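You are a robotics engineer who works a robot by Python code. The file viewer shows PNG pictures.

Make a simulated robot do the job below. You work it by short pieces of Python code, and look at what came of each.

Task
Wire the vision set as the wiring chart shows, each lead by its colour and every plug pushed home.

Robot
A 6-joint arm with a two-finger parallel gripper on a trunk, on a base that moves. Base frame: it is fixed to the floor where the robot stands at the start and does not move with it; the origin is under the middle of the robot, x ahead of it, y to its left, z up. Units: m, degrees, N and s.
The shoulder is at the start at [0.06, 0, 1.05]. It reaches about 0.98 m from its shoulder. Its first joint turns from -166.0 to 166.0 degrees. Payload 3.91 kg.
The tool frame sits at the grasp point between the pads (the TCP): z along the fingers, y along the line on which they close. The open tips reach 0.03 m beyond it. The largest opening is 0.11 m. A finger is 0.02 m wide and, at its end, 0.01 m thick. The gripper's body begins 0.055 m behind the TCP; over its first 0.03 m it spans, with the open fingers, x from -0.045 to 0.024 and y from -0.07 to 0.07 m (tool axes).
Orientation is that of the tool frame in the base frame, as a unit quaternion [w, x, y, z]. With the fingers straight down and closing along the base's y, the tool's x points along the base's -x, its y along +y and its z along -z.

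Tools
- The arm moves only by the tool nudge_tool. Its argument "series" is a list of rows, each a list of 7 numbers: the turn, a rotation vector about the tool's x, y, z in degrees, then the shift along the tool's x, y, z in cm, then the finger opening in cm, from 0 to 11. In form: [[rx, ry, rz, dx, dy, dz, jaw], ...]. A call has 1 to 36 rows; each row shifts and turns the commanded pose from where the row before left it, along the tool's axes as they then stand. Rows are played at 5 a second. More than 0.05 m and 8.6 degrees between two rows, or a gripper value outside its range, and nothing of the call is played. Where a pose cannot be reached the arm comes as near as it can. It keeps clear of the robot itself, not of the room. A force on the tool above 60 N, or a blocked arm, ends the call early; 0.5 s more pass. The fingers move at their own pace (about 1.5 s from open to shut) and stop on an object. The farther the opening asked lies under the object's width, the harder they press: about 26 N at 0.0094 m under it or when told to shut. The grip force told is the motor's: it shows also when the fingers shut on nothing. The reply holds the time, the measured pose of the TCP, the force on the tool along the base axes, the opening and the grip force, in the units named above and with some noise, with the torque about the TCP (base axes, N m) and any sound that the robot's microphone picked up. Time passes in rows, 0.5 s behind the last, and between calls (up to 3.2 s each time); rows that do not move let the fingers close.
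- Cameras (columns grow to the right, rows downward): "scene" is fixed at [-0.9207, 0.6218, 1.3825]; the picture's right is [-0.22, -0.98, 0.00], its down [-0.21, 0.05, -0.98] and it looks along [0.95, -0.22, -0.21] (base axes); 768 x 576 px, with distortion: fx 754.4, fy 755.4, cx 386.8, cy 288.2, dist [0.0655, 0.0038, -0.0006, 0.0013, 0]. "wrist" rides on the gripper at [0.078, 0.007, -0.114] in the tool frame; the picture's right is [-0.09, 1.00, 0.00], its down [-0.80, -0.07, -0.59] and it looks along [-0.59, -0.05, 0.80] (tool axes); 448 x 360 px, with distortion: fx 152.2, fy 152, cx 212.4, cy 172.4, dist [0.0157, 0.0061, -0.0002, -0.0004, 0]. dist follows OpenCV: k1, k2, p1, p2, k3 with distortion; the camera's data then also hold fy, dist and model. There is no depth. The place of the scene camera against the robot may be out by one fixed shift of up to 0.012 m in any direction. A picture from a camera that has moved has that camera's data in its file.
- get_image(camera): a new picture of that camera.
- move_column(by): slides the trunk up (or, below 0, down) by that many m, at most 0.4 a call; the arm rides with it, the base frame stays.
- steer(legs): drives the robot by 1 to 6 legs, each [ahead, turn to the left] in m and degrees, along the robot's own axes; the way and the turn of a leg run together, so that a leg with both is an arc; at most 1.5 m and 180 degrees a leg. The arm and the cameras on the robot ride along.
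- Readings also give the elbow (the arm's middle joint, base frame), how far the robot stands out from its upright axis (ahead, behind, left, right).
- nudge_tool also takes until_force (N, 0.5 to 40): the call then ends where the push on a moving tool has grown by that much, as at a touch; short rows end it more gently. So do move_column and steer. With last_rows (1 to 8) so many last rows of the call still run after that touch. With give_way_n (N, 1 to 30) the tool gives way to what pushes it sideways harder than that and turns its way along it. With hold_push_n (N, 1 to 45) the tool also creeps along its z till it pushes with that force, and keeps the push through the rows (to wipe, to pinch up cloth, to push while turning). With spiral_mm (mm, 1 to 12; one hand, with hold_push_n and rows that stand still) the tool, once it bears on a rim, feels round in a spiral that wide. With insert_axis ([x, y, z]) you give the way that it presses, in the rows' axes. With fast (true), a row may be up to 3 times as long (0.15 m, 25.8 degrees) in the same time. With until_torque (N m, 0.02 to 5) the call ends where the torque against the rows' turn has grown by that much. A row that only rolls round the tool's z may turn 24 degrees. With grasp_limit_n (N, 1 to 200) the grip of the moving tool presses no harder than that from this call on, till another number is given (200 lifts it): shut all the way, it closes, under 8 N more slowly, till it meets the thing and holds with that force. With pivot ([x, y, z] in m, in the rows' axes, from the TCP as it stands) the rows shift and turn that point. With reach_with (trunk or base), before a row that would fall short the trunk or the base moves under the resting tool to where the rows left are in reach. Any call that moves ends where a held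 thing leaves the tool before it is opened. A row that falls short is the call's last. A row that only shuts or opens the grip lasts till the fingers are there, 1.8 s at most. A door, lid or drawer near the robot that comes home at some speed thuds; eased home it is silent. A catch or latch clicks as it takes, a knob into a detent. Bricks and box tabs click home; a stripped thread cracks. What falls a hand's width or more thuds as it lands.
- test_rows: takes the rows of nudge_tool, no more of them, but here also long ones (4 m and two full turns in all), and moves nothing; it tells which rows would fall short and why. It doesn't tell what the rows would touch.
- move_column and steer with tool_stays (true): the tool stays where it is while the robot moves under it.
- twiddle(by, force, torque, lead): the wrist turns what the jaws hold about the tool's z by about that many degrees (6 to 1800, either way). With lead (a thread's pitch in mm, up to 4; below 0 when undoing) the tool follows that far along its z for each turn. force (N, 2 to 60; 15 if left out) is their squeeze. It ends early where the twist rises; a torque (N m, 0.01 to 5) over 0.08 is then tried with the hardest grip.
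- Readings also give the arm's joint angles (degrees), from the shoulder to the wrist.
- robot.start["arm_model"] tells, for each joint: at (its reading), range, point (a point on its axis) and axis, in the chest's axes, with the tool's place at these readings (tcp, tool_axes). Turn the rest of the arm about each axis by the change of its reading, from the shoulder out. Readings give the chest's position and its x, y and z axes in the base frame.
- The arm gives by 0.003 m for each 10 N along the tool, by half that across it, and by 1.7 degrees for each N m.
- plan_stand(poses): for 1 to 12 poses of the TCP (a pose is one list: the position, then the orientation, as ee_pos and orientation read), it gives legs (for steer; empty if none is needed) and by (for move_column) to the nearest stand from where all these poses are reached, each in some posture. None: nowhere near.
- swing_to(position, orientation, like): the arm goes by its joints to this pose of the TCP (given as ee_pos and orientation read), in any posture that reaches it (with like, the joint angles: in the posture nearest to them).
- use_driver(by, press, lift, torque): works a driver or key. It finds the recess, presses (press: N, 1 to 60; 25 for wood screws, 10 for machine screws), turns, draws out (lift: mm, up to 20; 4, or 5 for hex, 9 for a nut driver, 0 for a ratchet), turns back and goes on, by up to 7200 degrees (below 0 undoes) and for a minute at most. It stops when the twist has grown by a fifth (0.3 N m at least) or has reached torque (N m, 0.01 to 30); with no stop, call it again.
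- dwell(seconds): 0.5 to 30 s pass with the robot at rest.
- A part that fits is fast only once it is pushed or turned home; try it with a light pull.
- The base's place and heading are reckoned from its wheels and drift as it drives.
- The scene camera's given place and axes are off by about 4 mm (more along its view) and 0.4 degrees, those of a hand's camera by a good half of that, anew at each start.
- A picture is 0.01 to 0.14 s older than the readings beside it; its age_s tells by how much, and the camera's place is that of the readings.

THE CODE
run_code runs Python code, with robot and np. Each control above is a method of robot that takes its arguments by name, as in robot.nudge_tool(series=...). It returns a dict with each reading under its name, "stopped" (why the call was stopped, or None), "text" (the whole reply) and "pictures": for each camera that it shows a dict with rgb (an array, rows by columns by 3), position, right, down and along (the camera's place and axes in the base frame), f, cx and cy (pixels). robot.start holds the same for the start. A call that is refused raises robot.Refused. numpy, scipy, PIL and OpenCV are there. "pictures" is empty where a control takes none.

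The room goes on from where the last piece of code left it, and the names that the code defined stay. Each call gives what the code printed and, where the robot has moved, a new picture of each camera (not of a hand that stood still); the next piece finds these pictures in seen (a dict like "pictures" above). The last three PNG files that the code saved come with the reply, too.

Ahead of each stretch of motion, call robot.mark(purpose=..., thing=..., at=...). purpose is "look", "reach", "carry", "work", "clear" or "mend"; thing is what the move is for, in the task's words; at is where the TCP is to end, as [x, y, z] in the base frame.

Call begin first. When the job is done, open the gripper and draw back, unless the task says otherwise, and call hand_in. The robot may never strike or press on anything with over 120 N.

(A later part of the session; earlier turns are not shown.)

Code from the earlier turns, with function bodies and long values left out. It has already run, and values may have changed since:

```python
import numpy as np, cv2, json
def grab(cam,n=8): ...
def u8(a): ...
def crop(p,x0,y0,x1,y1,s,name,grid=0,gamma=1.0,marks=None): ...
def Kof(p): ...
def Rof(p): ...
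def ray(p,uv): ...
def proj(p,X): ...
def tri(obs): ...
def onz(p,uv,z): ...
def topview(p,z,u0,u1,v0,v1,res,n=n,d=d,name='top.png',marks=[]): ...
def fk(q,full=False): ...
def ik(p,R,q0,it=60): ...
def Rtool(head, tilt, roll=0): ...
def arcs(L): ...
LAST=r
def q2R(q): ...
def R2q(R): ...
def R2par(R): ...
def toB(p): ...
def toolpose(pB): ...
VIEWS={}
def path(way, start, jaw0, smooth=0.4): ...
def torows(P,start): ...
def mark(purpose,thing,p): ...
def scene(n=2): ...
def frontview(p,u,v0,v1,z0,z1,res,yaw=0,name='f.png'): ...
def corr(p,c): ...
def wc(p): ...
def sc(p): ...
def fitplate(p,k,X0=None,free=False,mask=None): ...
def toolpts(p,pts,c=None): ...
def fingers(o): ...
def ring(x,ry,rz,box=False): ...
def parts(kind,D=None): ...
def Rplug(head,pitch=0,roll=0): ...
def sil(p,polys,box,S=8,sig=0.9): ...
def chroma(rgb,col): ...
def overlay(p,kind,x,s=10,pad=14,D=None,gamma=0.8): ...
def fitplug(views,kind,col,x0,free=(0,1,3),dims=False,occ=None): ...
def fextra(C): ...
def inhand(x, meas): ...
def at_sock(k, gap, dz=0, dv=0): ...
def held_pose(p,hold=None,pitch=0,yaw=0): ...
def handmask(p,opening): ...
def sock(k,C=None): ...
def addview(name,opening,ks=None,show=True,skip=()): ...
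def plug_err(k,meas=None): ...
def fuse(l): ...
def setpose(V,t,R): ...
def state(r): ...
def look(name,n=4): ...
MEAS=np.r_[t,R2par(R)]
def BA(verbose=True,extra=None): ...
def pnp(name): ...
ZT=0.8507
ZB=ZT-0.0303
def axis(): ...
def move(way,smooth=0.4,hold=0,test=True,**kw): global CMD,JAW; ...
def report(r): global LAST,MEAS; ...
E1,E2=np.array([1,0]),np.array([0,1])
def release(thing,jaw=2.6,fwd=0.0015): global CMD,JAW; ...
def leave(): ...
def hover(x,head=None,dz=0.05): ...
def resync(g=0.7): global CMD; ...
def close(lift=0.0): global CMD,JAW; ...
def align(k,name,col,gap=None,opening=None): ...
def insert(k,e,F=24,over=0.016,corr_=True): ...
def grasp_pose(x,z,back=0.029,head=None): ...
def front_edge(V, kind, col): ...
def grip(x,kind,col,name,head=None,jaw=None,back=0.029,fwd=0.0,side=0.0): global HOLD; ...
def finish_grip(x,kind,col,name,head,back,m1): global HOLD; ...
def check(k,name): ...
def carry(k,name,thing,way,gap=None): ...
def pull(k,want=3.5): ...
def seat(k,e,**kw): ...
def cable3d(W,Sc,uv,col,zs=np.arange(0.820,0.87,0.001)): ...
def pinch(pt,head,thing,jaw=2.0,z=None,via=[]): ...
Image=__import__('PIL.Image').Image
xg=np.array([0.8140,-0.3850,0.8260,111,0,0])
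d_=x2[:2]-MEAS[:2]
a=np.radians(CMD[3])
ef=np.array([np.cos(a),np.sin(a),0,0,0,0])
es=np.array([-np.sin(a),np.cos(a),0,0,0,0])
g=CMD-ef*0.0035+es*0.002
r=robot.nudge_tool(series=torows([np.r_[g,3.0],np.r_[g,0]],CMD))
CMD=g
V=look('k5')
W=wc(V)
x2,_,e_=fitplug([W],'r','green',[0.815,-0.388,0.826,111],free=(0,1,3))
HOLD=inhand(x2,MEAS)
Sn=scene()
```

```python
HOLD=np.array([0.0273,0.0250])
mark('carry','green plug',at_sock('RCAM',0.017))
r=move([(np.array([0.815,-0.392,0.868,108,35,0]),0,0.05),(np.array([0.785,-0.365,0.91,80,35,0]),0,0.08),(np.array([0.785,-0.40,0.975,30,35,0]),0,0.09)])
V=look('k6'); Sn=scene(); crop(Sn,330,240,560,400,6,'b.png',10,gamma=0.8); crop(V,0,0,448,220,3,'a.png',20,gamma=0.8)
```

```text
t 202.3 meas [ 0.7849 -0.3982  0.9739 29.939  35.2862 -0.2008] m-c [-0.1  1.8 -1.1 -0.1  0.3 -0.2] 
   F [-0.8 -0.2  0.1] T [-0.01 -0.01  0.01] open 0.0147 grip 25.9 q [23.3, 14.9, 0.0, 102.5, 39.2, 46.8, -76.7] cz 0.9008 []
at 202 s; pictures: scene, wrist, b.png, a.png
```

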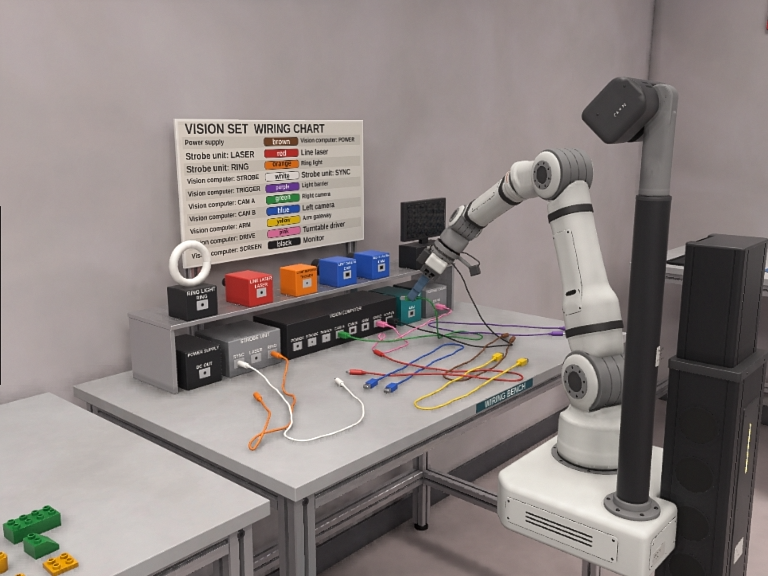

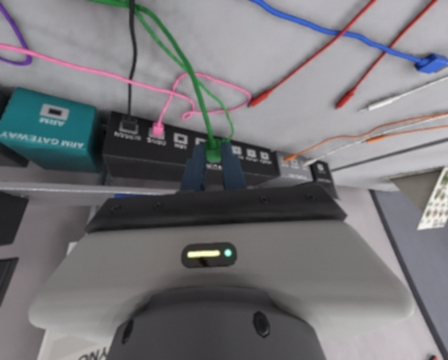

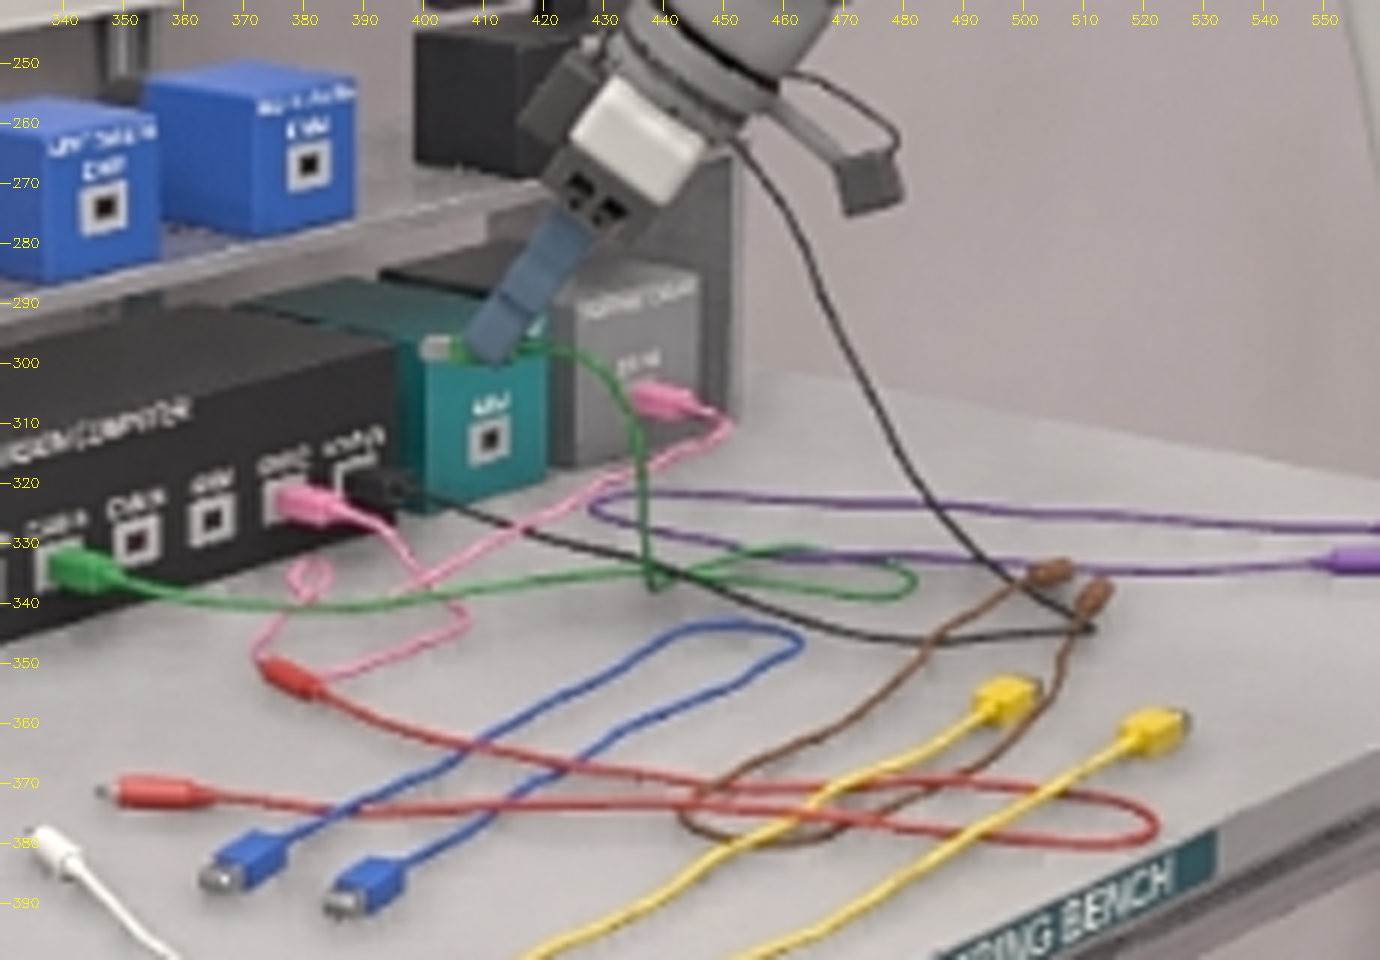

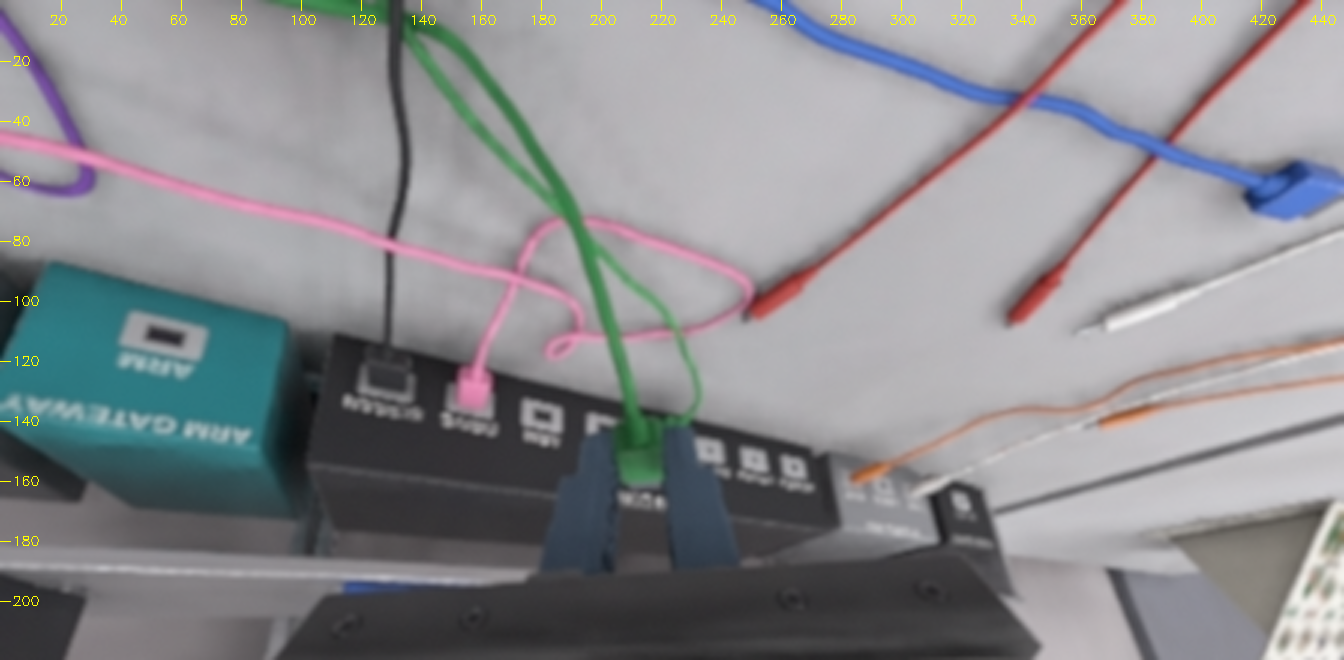

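```python
err=carry('RCAM','k7','green plug',[(np.array([0.845,-0.445,1.022,5,35,0]),0,0.09)])
Sn=scene(); crop(Sn,330,220,500,340,7,'b.png',10,gamma=0.8)
```

```text
t 205.2 meas [ 0.9071 -0.4539  1.0229 -1.0668 35.1128 -0.3723] m-c [-0.7  0.8 -1.4 -0.1  0.1 -0.4] 
   F [-0.8  0.2 -0.3] T [-0.03 -0.03 -0.02] open 0.0147 grip 26.2 q [18.6, 26.9, 0.0, 76.6, 14.1, 43.4, -24.9] cz 0.9008 []
STROBE(-0.3,0.2|5) TRIGGER(-0.2,0.5|7) CAMB(-0.2,-0.0|7) ARM(-0.2,-0.0|5) GATE(0.3,0.2|4) LCAM(-0.9,-0.2|4)
   RCAM: gap 17.6 side 0.6 up -1.4 mm, yaw -0.1 pitch 0.1
   pnp 6 [-0.4   0.39  0.34 -0.08 -0.03 -0.04]
   RCAM: gap 18.0 side 0.9 up -1.0 mm, yaw -0.1 pitch 0.1
at 205 s; pictures: scene, wrist, a.png, b.png
```

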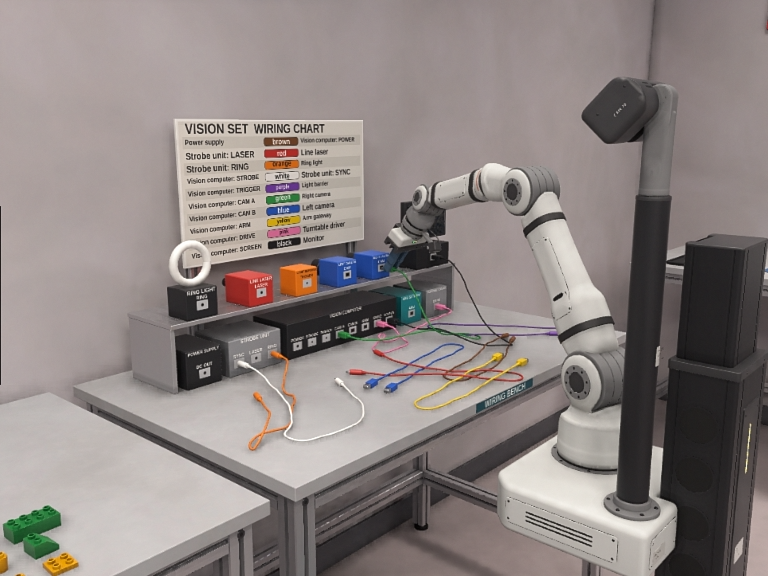

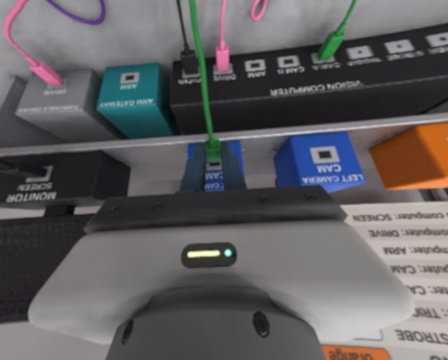

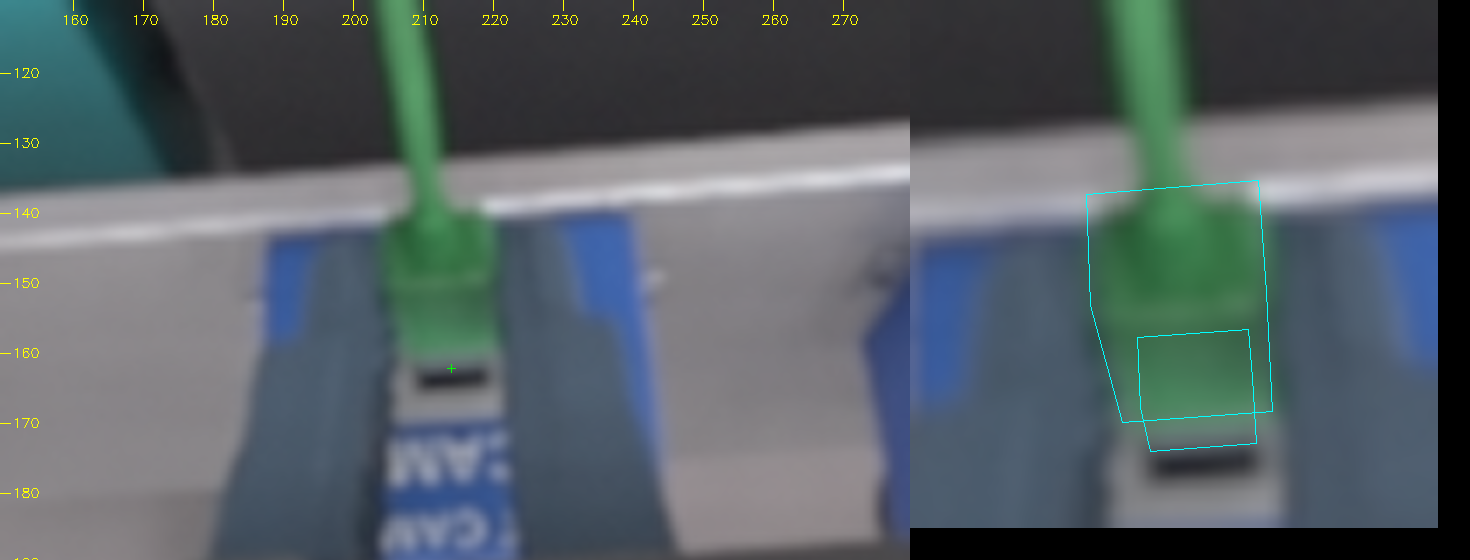

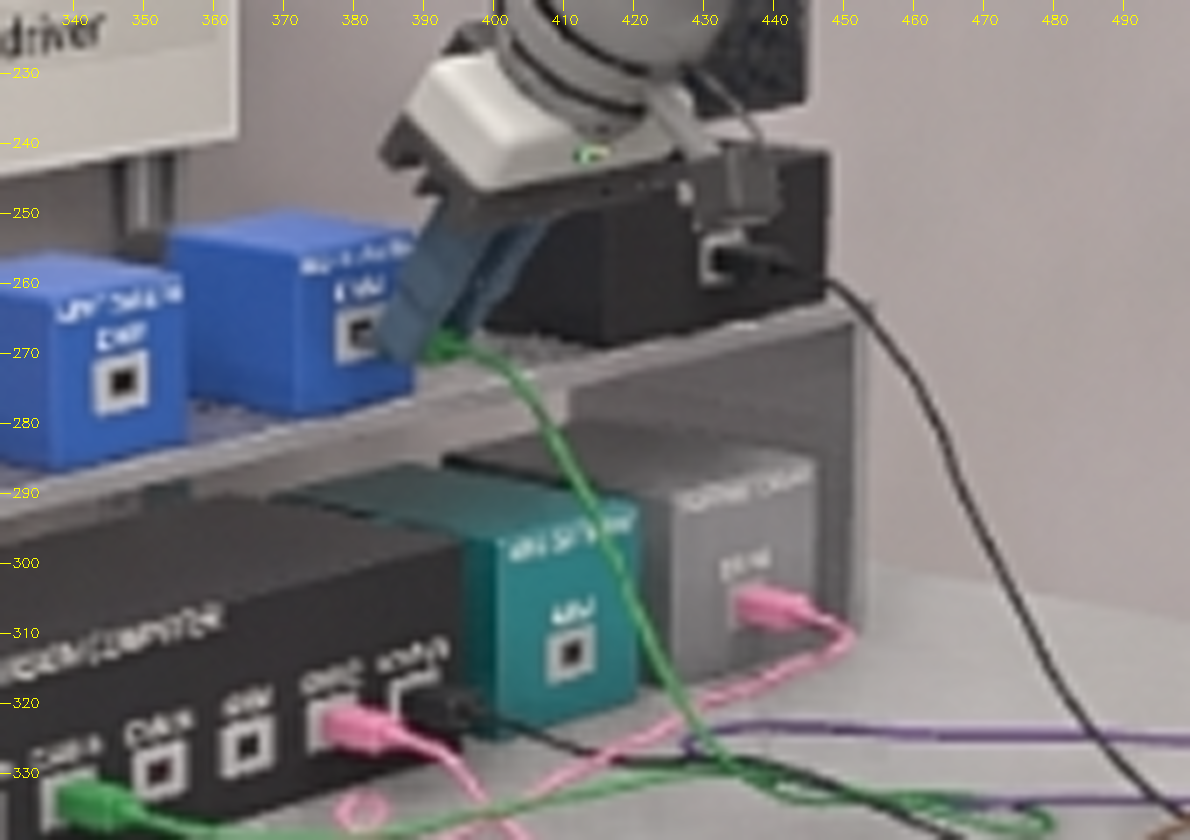

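```python
print(list(VIEWS)[-22:])
names=[n_ for n_ in VIEWS if n_[0] in 'ij'][-6:]
ims=[crop(VIEWS[n_],195,130,230,170,8,None,5,gamma=0.7) for n_ in names+['k5','k6','k7']]
Image.fromarray(np.hstack(ims[-6:])).save('a.png'); print((names+['k5','k6','k7'])[-6:])
for n_ in ['k5','k6','k7']:
    Vv=VIEWS[n_]; x0=held_pose(Vv); x2,_,e_=fitplug([wc(Vv)],'r','green',x0,free=(2,)); print(n_,((x2-x0)*1000)[:3],e_)
```

```text
['f5', 'f6', 'g1', 'g2', 'g3', 'g4', 'g5', 'h1', 'h2', 'h3', 'i1', 'i2', 'i3', 'j1', 'k0', 'k1', 'k2', 'k3', 'k4', 'k5', 'k6', 'k7']
['i2', 'i3', 'j1', 'k5', 'k6', 'k7']
k5 [0.     0.     0.0842] 0.08975675298111506
k6 [0.     0.     0.5606] 0.07281919797825476
k7 [0.     0.     0.5866] 0.07422438913682322
at 205 s; pictures: a.png
```

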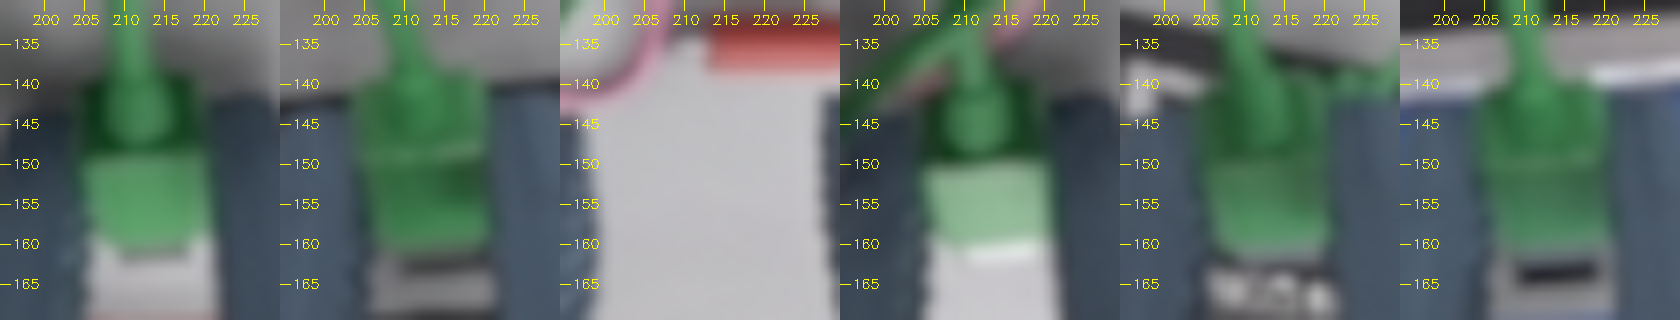

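```python
HOLD=np.array([0.0280,0.0248]); err=err+[0.7,0,0.2]
ok=seat('RCAM',err); print(ok)
Sn=scene(); crop(Sn,330,220,500,340,7,'b.png',10,gamma=0.8)
```

```text
t 208.7 meas [ 0.9229 -0.455   1.0248 -0.6198 34.2873  0.3128] m-c [ 0.   0.9 -0.3  0.4 -0.7  0.3] 
   F [-6.6  2.5  0.5] T [0.05 0.05 0.04] open 0.0146 grip 26.3 q [18.4, 29.9, 0.0, 71.3, 13.9, 46.7, -24.2] cz 0.9009 ['heard: snap', 'stopped in row 15: the force on the tool changed by as much as was asked; the commanded pose now lies on the r']
   heard: snap
   RCAM: gap 1.4 side 0.3 up 0.3 mm, yaw 0.4 pitch -0.7
t 209.7 meas [ 0.9224 -0.455   1.0248 -1.1373 35.5036 -0.1342] m-c [ 4.3  0.9 -0.3 -0.2  0.5 -0.1] 
   F [ 2.2 -0.9  1. ] T [ 0.   -0.14  0.01] open 0.0146 grip 26.0 q [18.3, 29.0, 0.0, 73.1, 13.9, 44.4, -24.1] cz 0.9009 ['mean force: [2.34, 1.13, 0.76]']
   RCAM: gap 1.4 side -0.1 up 0.9 mm, yaw -0.2 pitch 0.5
   PULL 2.6 N
True
at 210 s; pictures: scene, wrist, b.png
```

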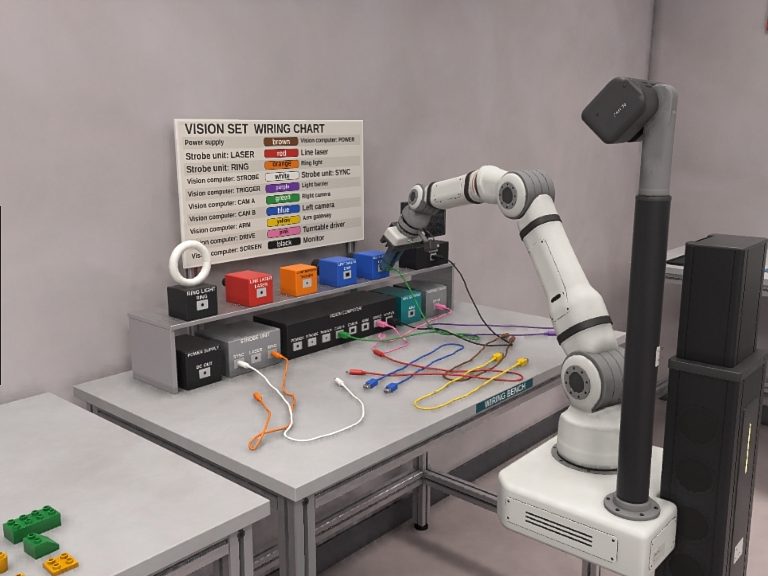

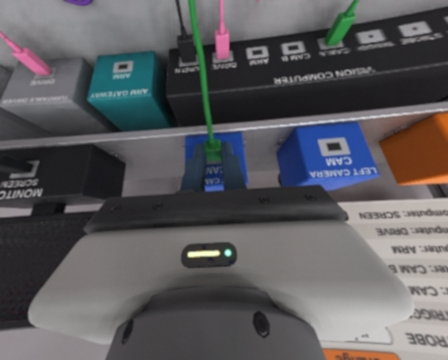

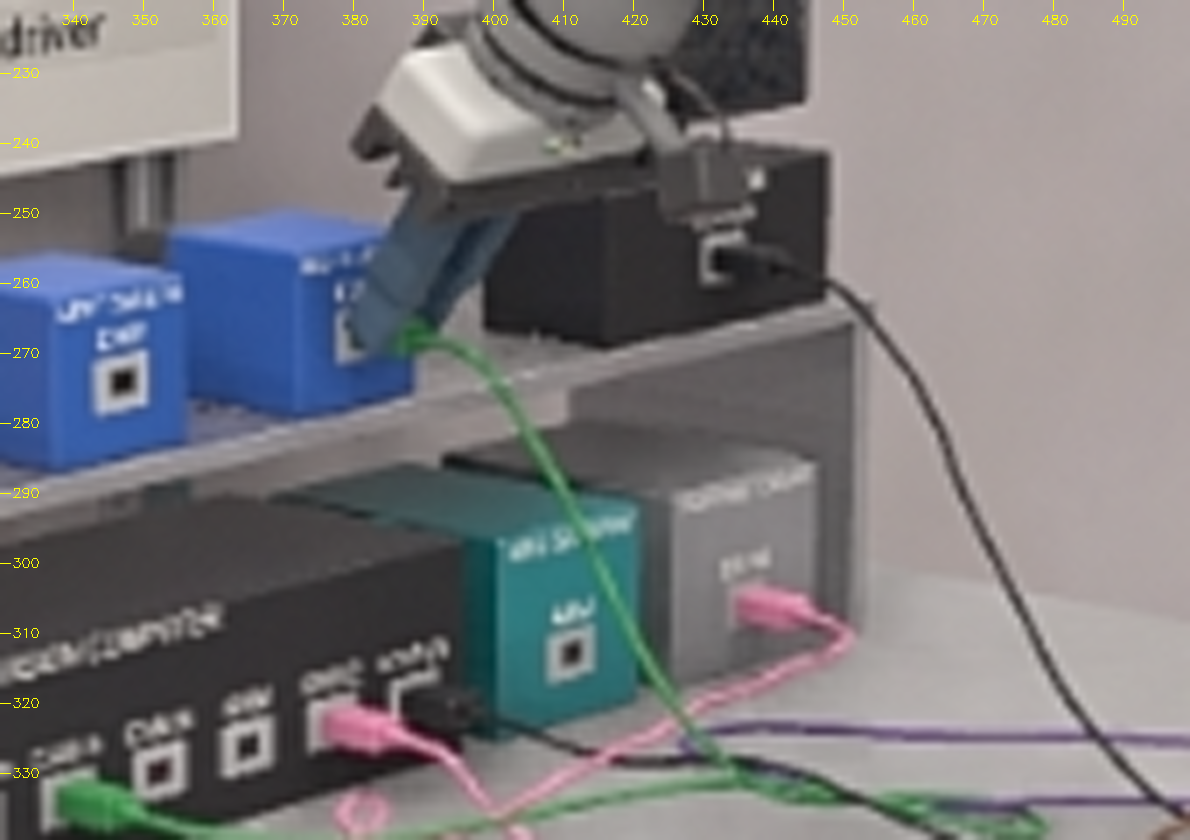

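```python
Sn=scene(10); crop(Sn,340,335,535,415,9,'a.png',10,gamma=0.9)
topview(sc(Sn),ZB+0.004,0.42,0.90,-0.70,0.0,0.00045,n=E1,d=E2,name='b.png')
crop(VIEWS['k0'],270,40,448,180,8,'c.png',10,gamma=0.9)
```

```text
at 210 s; pictures: a.png, b.png, c.png
```

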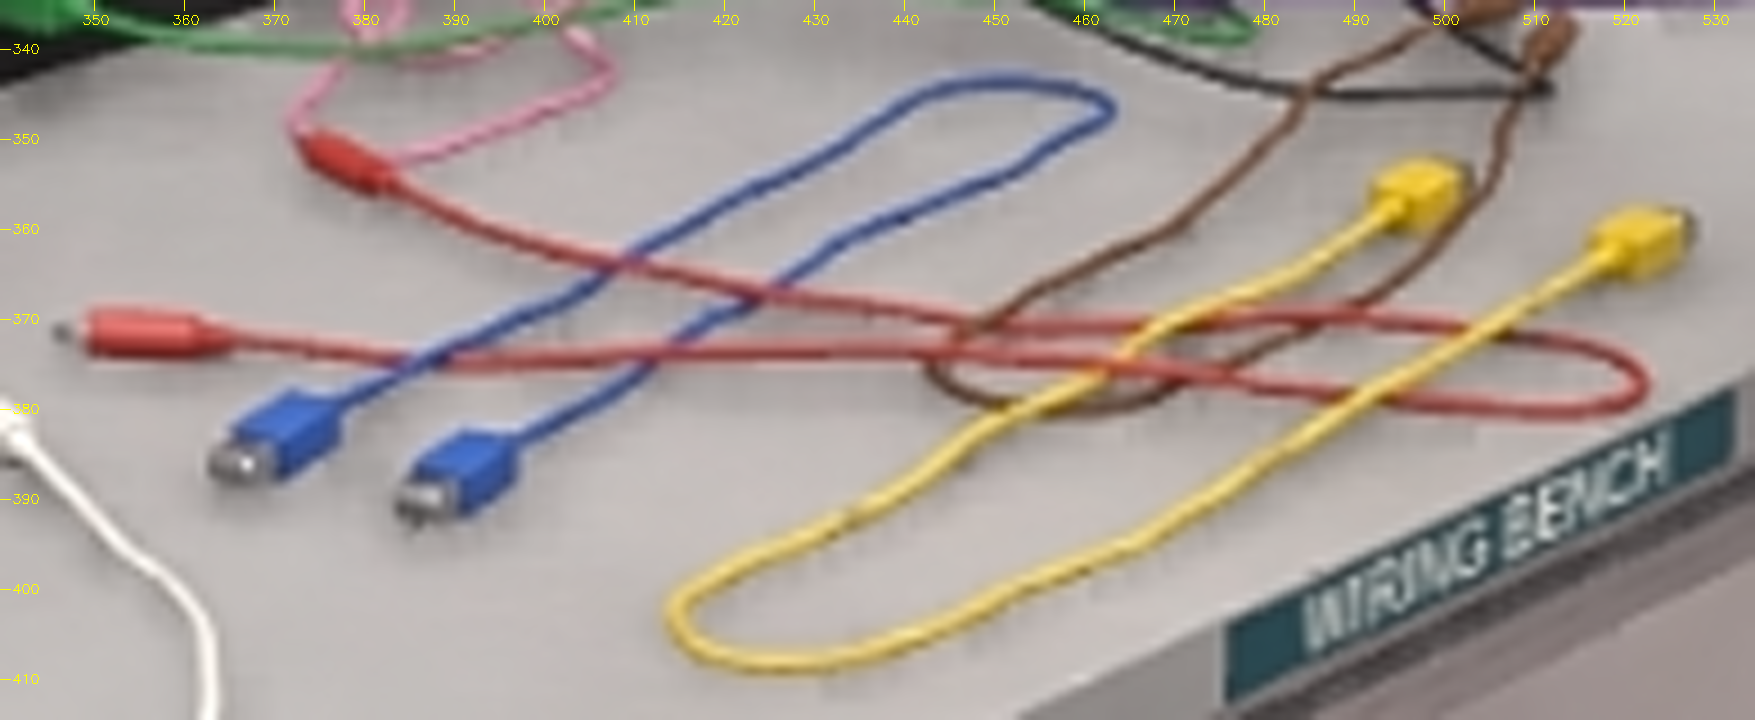

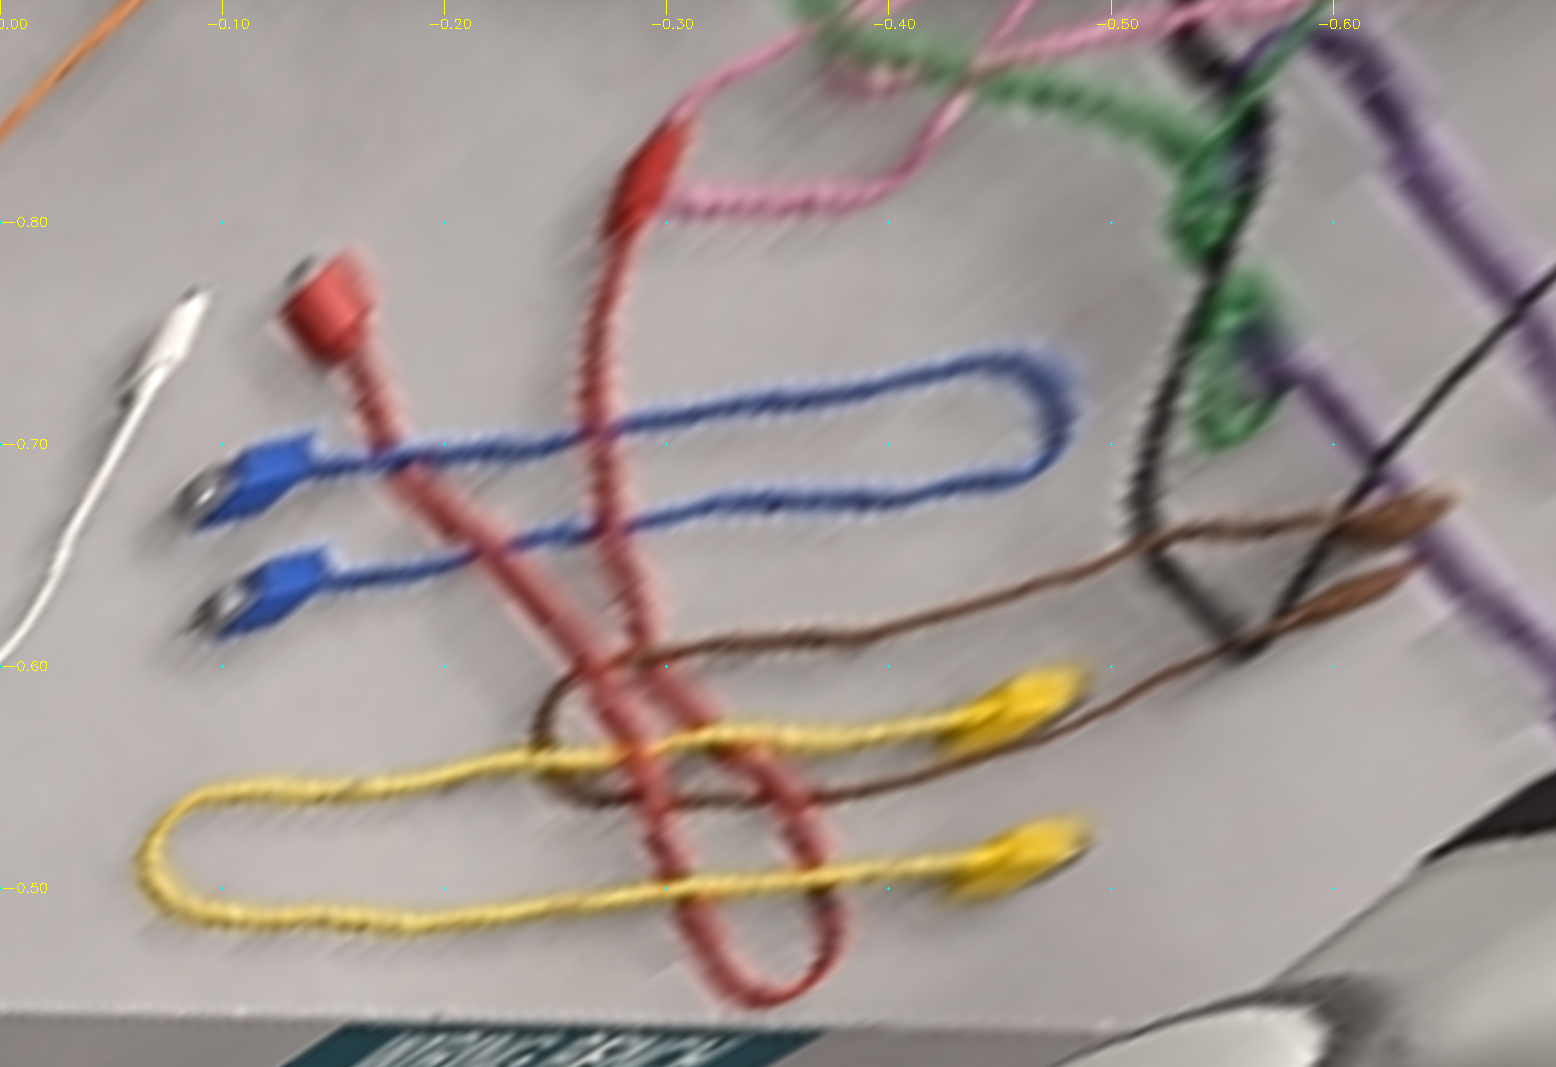

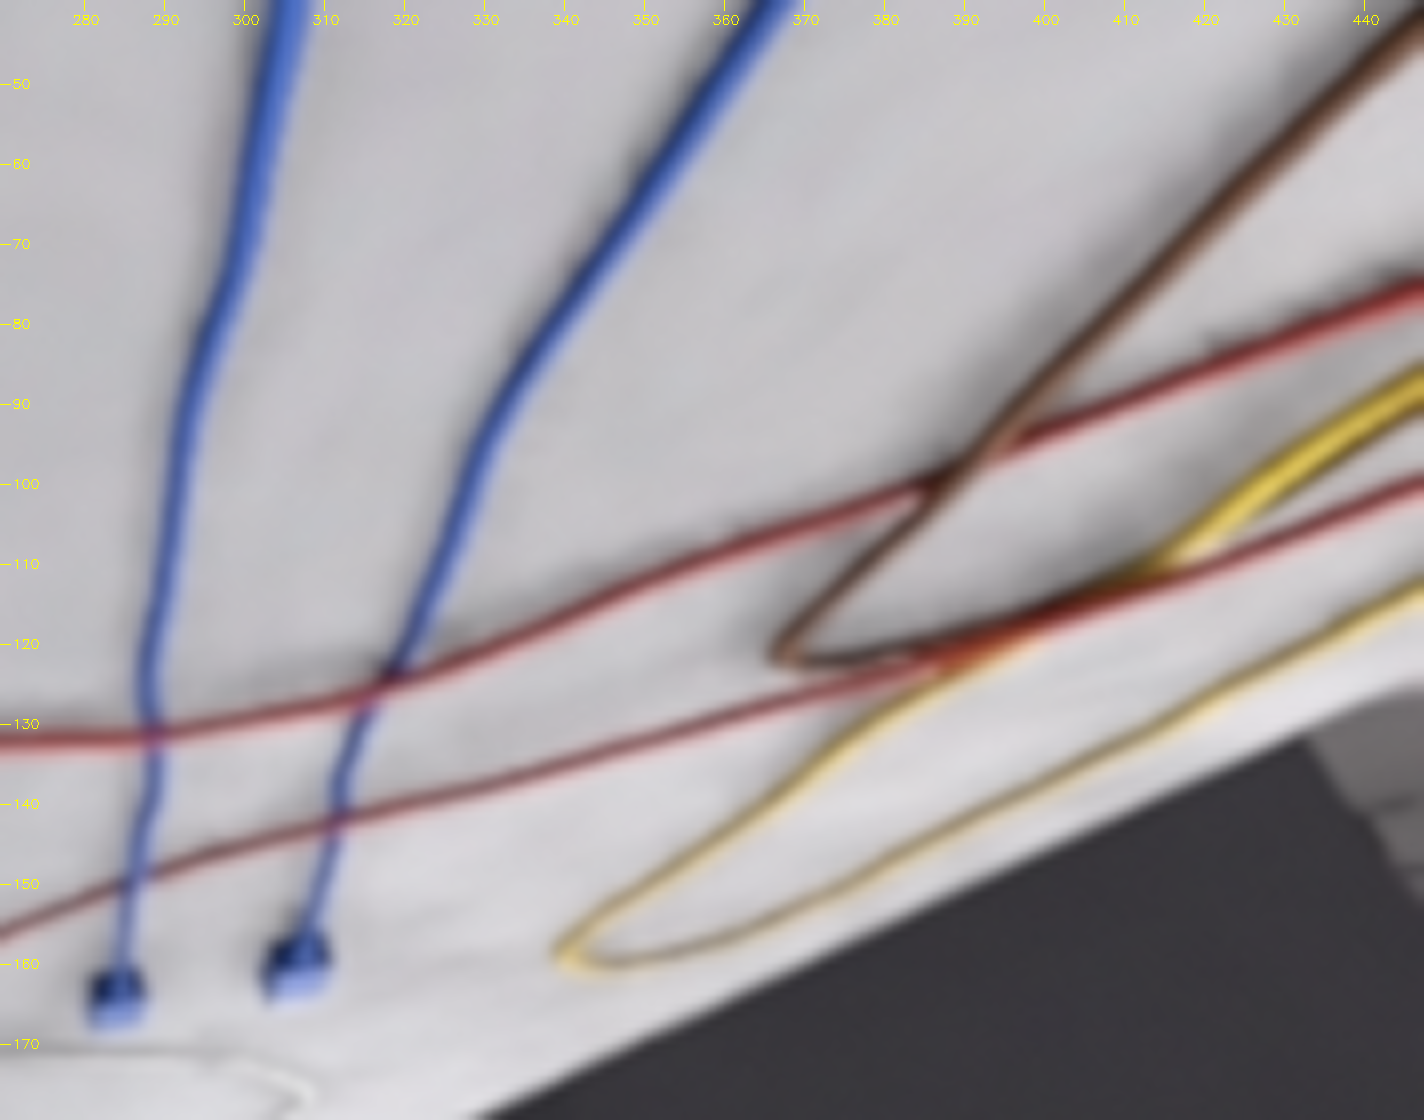

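```python
xr,_,e_=fitplug([wc(VIEWS['k6']),sc(Sn)],'b','red',[0.78,-0.14,ZB+0.0056,25],free=(0,1,3)); print(xr,e_)
Image.fromarray(np.hstack([overlay(wc(VIEWS['k6']),'b',xr),overlay(sc(Sn),'b',xr)])).save('b.png')
assert e_<0.2 and abs(xr[3]-25)<20
release('green plug',jaw=2.8,fwd=0.002); resync(0.6)
h=hover(xr); mark('reach','red plug',h)
r=move([leave(),(np.array([0.83,-0.33,1.05,5,35,0]),2.6,0.14),(h+[0,-0.01,0.03,0,0,0],2.6,0.14),(h,2.6,0.08)])
V=look('l1'); Sn=scene()
xr,_,e_=fitplug([wc(V),sc(Sn)],'b','red',xr[:4],free=(0,1,3)); print(xr,e_)
Image.fromarray(np.hstack([overlay(wc(V),'b',xr),overlay(sc(Sn),'b',xr),crop(V,152,60,272,180,4.67,None,gamma=0.7)[:560]])).save('a.png')
```

```text
[ 0.7718 -0.1387  0.826  34.9065  0.      0.    ] 0.07654156640214692
t 210.6 meas [ 0.923  -0.4548  1.0248 -1.096  34.7672 -0.1198] m-c [ 2.9  1.1 -0.3 -0.1 -0.2 -0.1] 
   F [ 0.6 -0.5  0.8] T [-0.02 -0.02  0.02] open 0.028 grip 0.0 q [18.2, 29.4, 0.0, 72.2, 13.4, 45.5, -23.6] cz 0.9008 []
t 215.1 meas [ 0.7483 -0.1548  0.9003 34.6636 34.9758 -0.2168] m-c [ 0.3  0.5 -1.1 -0.2 -0.  -0.2] 
   F [-0.9  0.9  0. ] T [-0.03 -0.02 -0.02] open 0.0257 grip 0.1 q [-6.0, 11.4, 0.0, 120.2, 44.4, 22.9, -66.2] cz 0.9008 []
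[ 0.7703 -0.139   0.826  34.1391  0.      0.    ] 0.09152261765386116
at 215 s; pictures: scene, wrist, b.png, a.png
```

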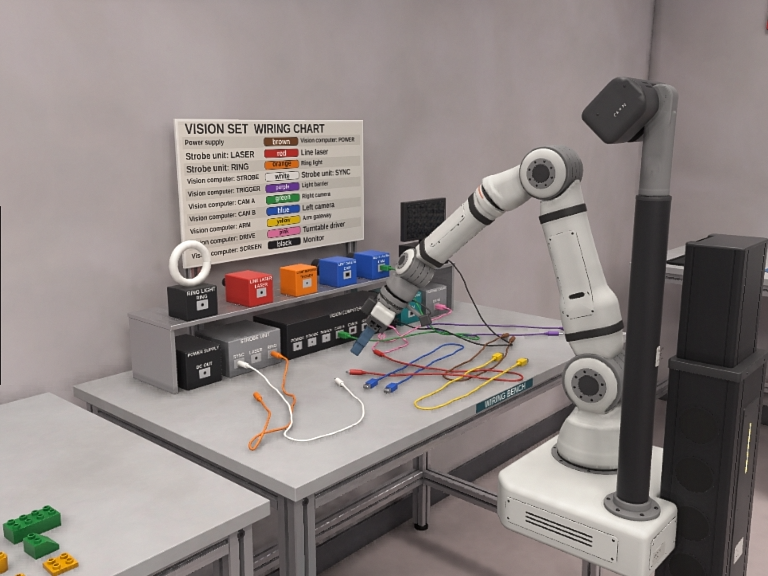

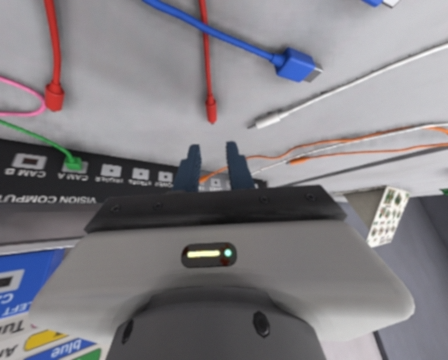

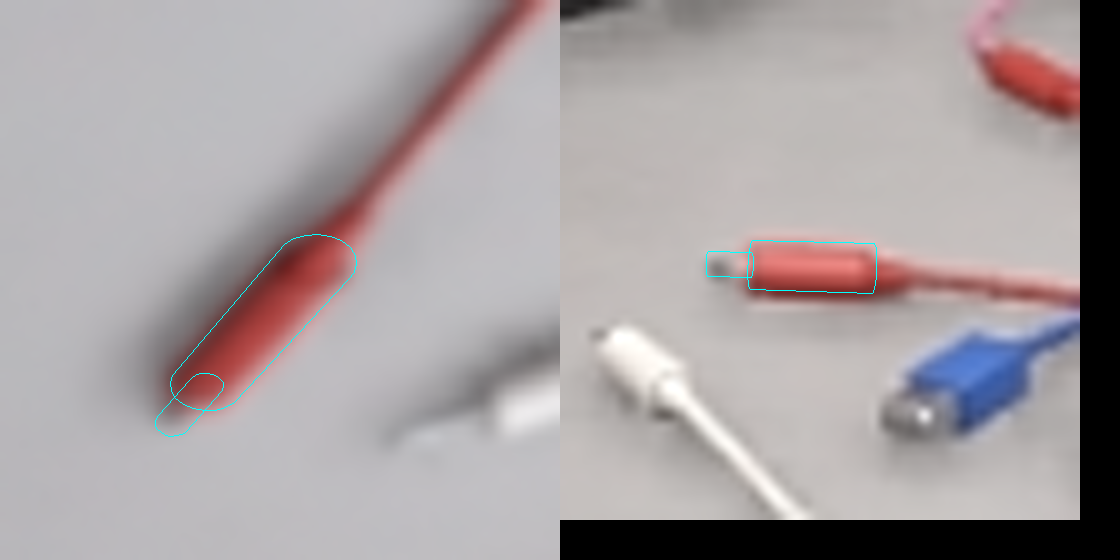

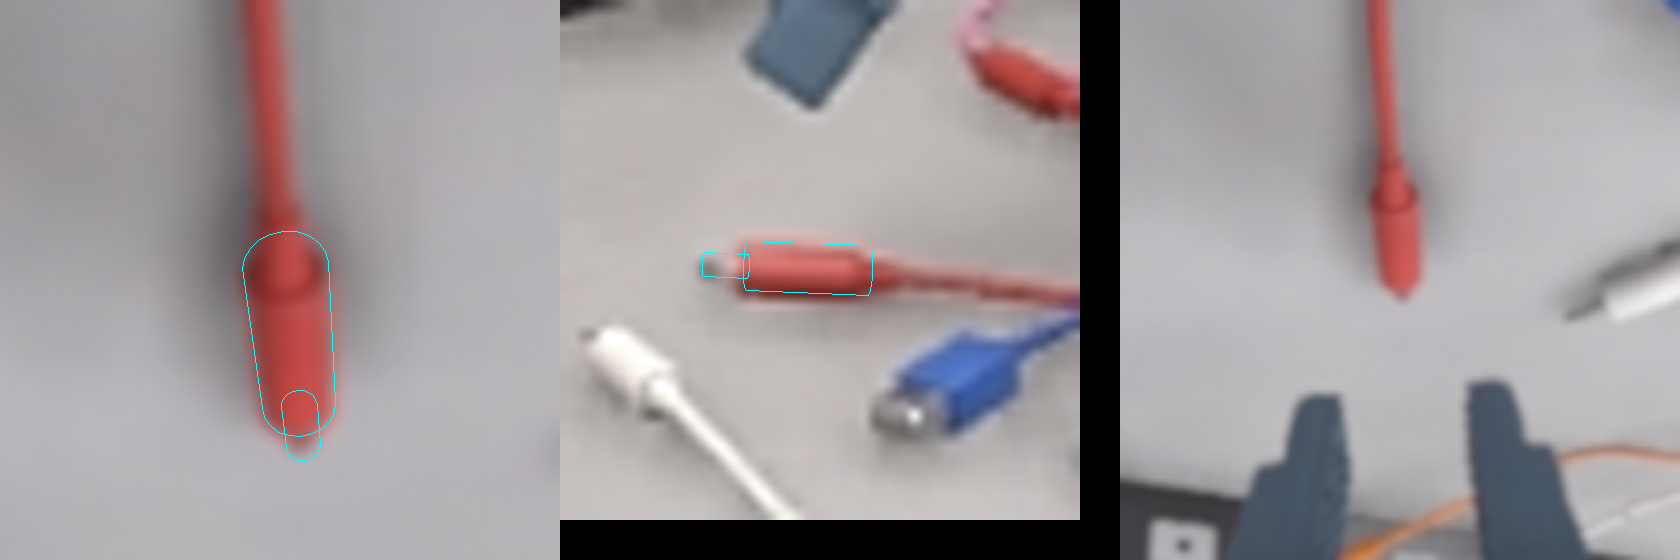

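```python
xr=np.array([0.7708,-0.1387,0.826,34.2,0,0])
resync(0.85); V=grip(xr,'b','red','l2',back=0.0295)
a1=np.array(Image.open('a.png')); Image.fromarray(a1).save('b.png')
assert 0.008<LAST['opening']<0.0125
err=carry('S_LASER','l3','red plug',[(CMD+[0.012,0.008,0.03,0,0,0],0,0.06),(np.array([0.83,-0.065,0.905,15,35,0]),0,0.1),(at_sock('S_LASER',0.035,0.018),0,0.08)])
```

```text
t 217.0 meas [ 0.7477 -0.1554  0.8507 34.2688 34.9965 -0.2667] m-c [ 1.3 -0.1 -1.   0.1 -0.  -0.3] 
   F [ 0.9  1.6 -0.6] T [0.02 0.01 0.01] open 0.0257 grip 0.0 q [-6.1, 16.0, 0.0, 123.3, 60.7, 17.8, -83.2] cz 0.9008 []
t 217.8 meas [ 0.7477 -0.1553  0.8501 34.2845 34.9067 -0.203 ] m-c [ 1.3 -0.  -1.6  0.1 -0.1 -0.2] 
   F [-0.8 -0.4  0. ] T [ 0.03 -0.01  0.  ] open 0.0105 grip 25.5 q [-6.1, 16.1, 0.0, 123.3, 60.8, 17.8, -83.3] cz 0.9008 ['mean force: [0.15, 0.19, -0.42]']
HOLD [0.0288 0.0248]
t 221.8 meas [ 0.9141 -0.0194  0.8737 -0.8256 35.0821 -0.0417] m-c [ 0.7 -0.1 -0.1  0.2  0.1 -0. ] 
   F [ 0.1 -0.6 -0.4] T [-0.02  0.    0.01] open 0.0105 grip 25.5 q [-23.8, 37.6, 0.0, 82.7, -28.5, 30.3, 45.8] cz 0.9008 []
DC(-0.9,-0.3|4) POWER(0.2,-0.2|3) STROBE(0.3,-0.1|3) TRIGGER(0.7,0.0|6)
   S_LASER: gap 14.2 side 0.0 up -0.1 mm, yaw 0.2 pitch 0.1
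   pnp 4 [-0.64  0.34  0.43  0.02 -0.   -0.01]
   S_LASER: gap 14.9 side 0.3 up 0.3 mm, yaw 0.1 pitch 0.1
at 222 s; pictures: scene, wrist, b.png, a.png
```

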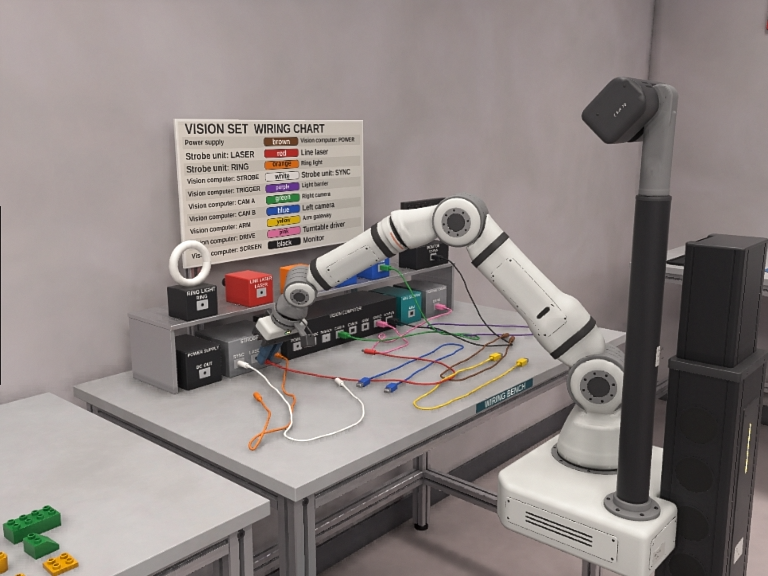

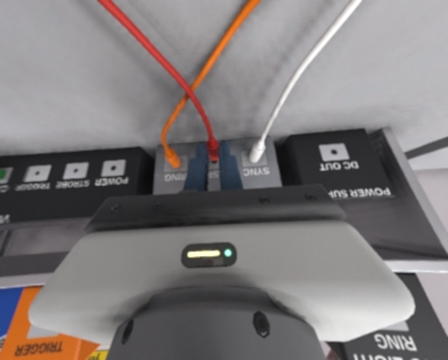

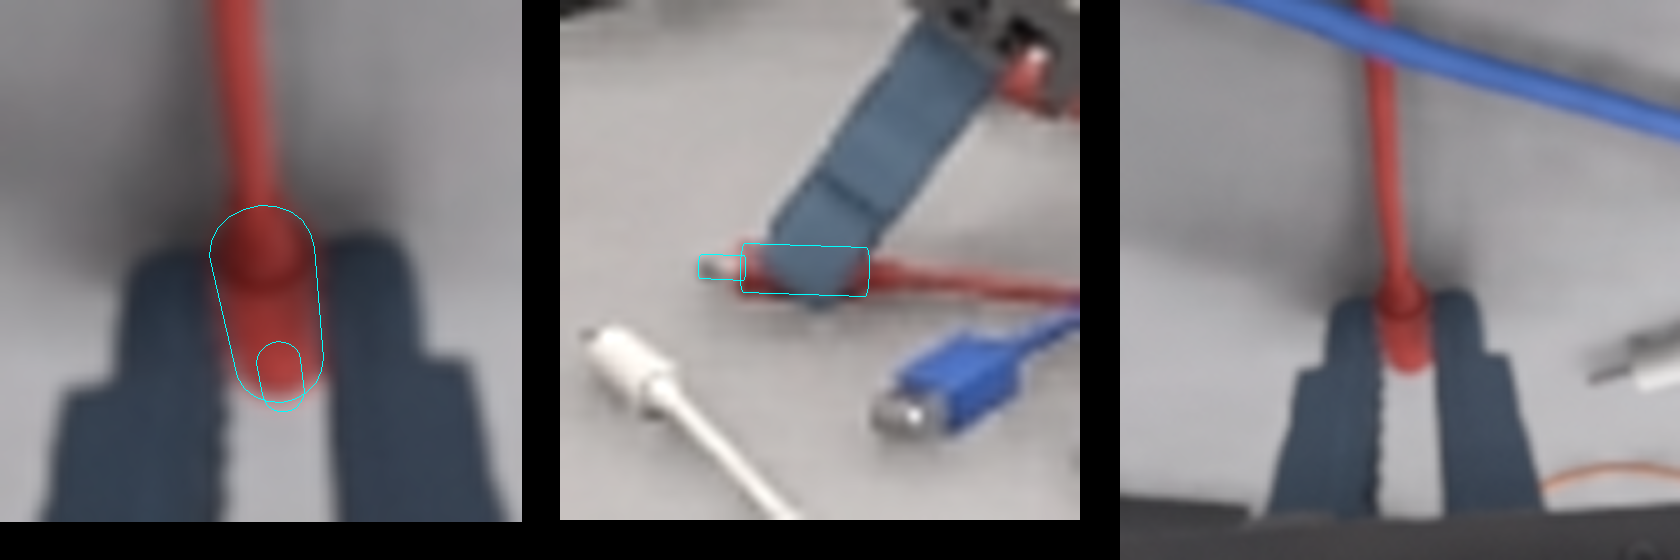

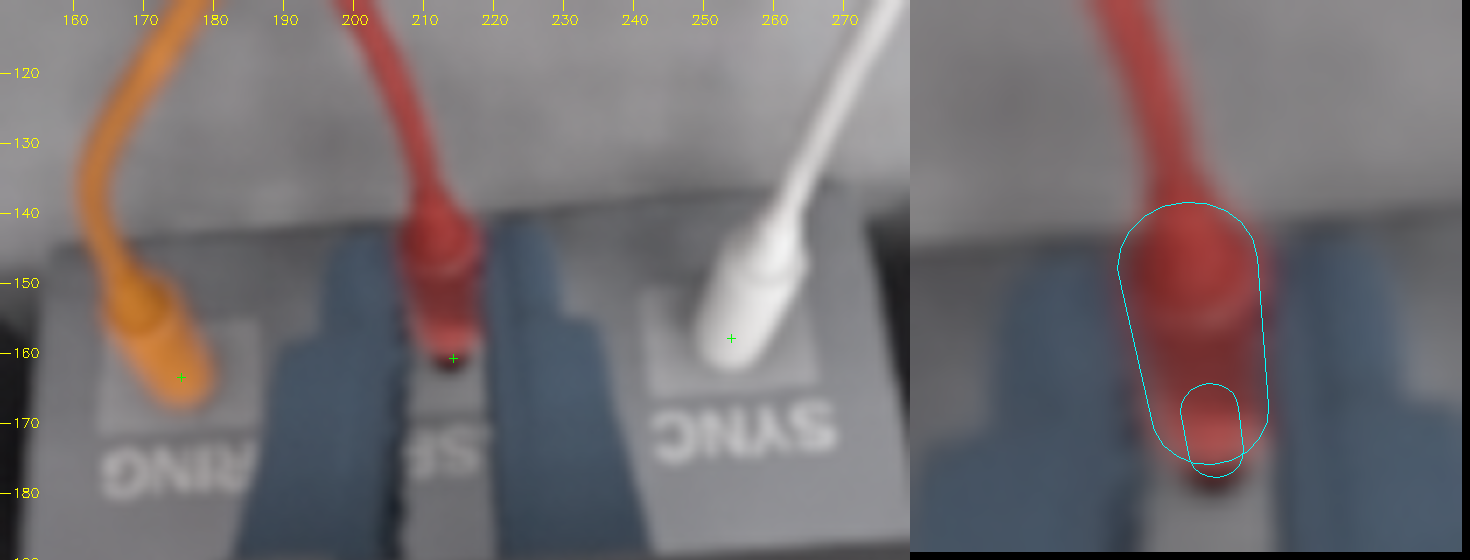

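```python
ok=seat('S_LASER',err); print(ok)
Sn=scene(6); topview(sc(Sn),ZB+0.005,0.42,1.0,-0.88,0.33,0.0007,n=E1,d=E2,name='b.png'); crop(Sn,300,320,535,420,7,'a.png',10,gamma=0.9)
```

```text
t 225.4 meas [ 0.9276 -0.0195  0.8745 -0.9954 34.4427  0.0089] m-c [ 0.   0.4  1.  -0.  -0.6  0. ] 
   F [-4.6  0.6  1.4] T [0.01 0.12 0.02] open 0.0105 grip 26.0 q [-23.2, 39.5, 0.0, 78.9, -25.8, 32.2, 42.6] cz 0.9009 ['heard: snap', 'stopped in row 14: the force on the tool changed by as much as was asked; the commanded pose now lies on the r']
   heard: snap
   S_LASER: gap 1.0 side 0.0 up 0.4 mm, yaw -0.0 pitch -0.6
t 226.5 meas [ 0.927  -0.0197  0.8747 -0.9068 35.276   0.0018] m-c [3.2 0.1 1.2 0.1 0.3 0. ] 
   F [ 2.6 -0.4  1.1] T [ 0.05 -0.05 -0.05] open 0.0105 grip 25.7 q [-23.3, 39.1, 0.0, 79.8, -27.4, 31.2, 44.1] cz 0.9008 ['mean force: [1.91, 1.84, 0.06]']
   S_LASER: gap 1.2 side -0.1 up 1.0 mm, yaw 0.1 pitch 0.3
   PULL 2.6 N
True
at 227 s; pictures: scene, wrist, b.png, a.png
```

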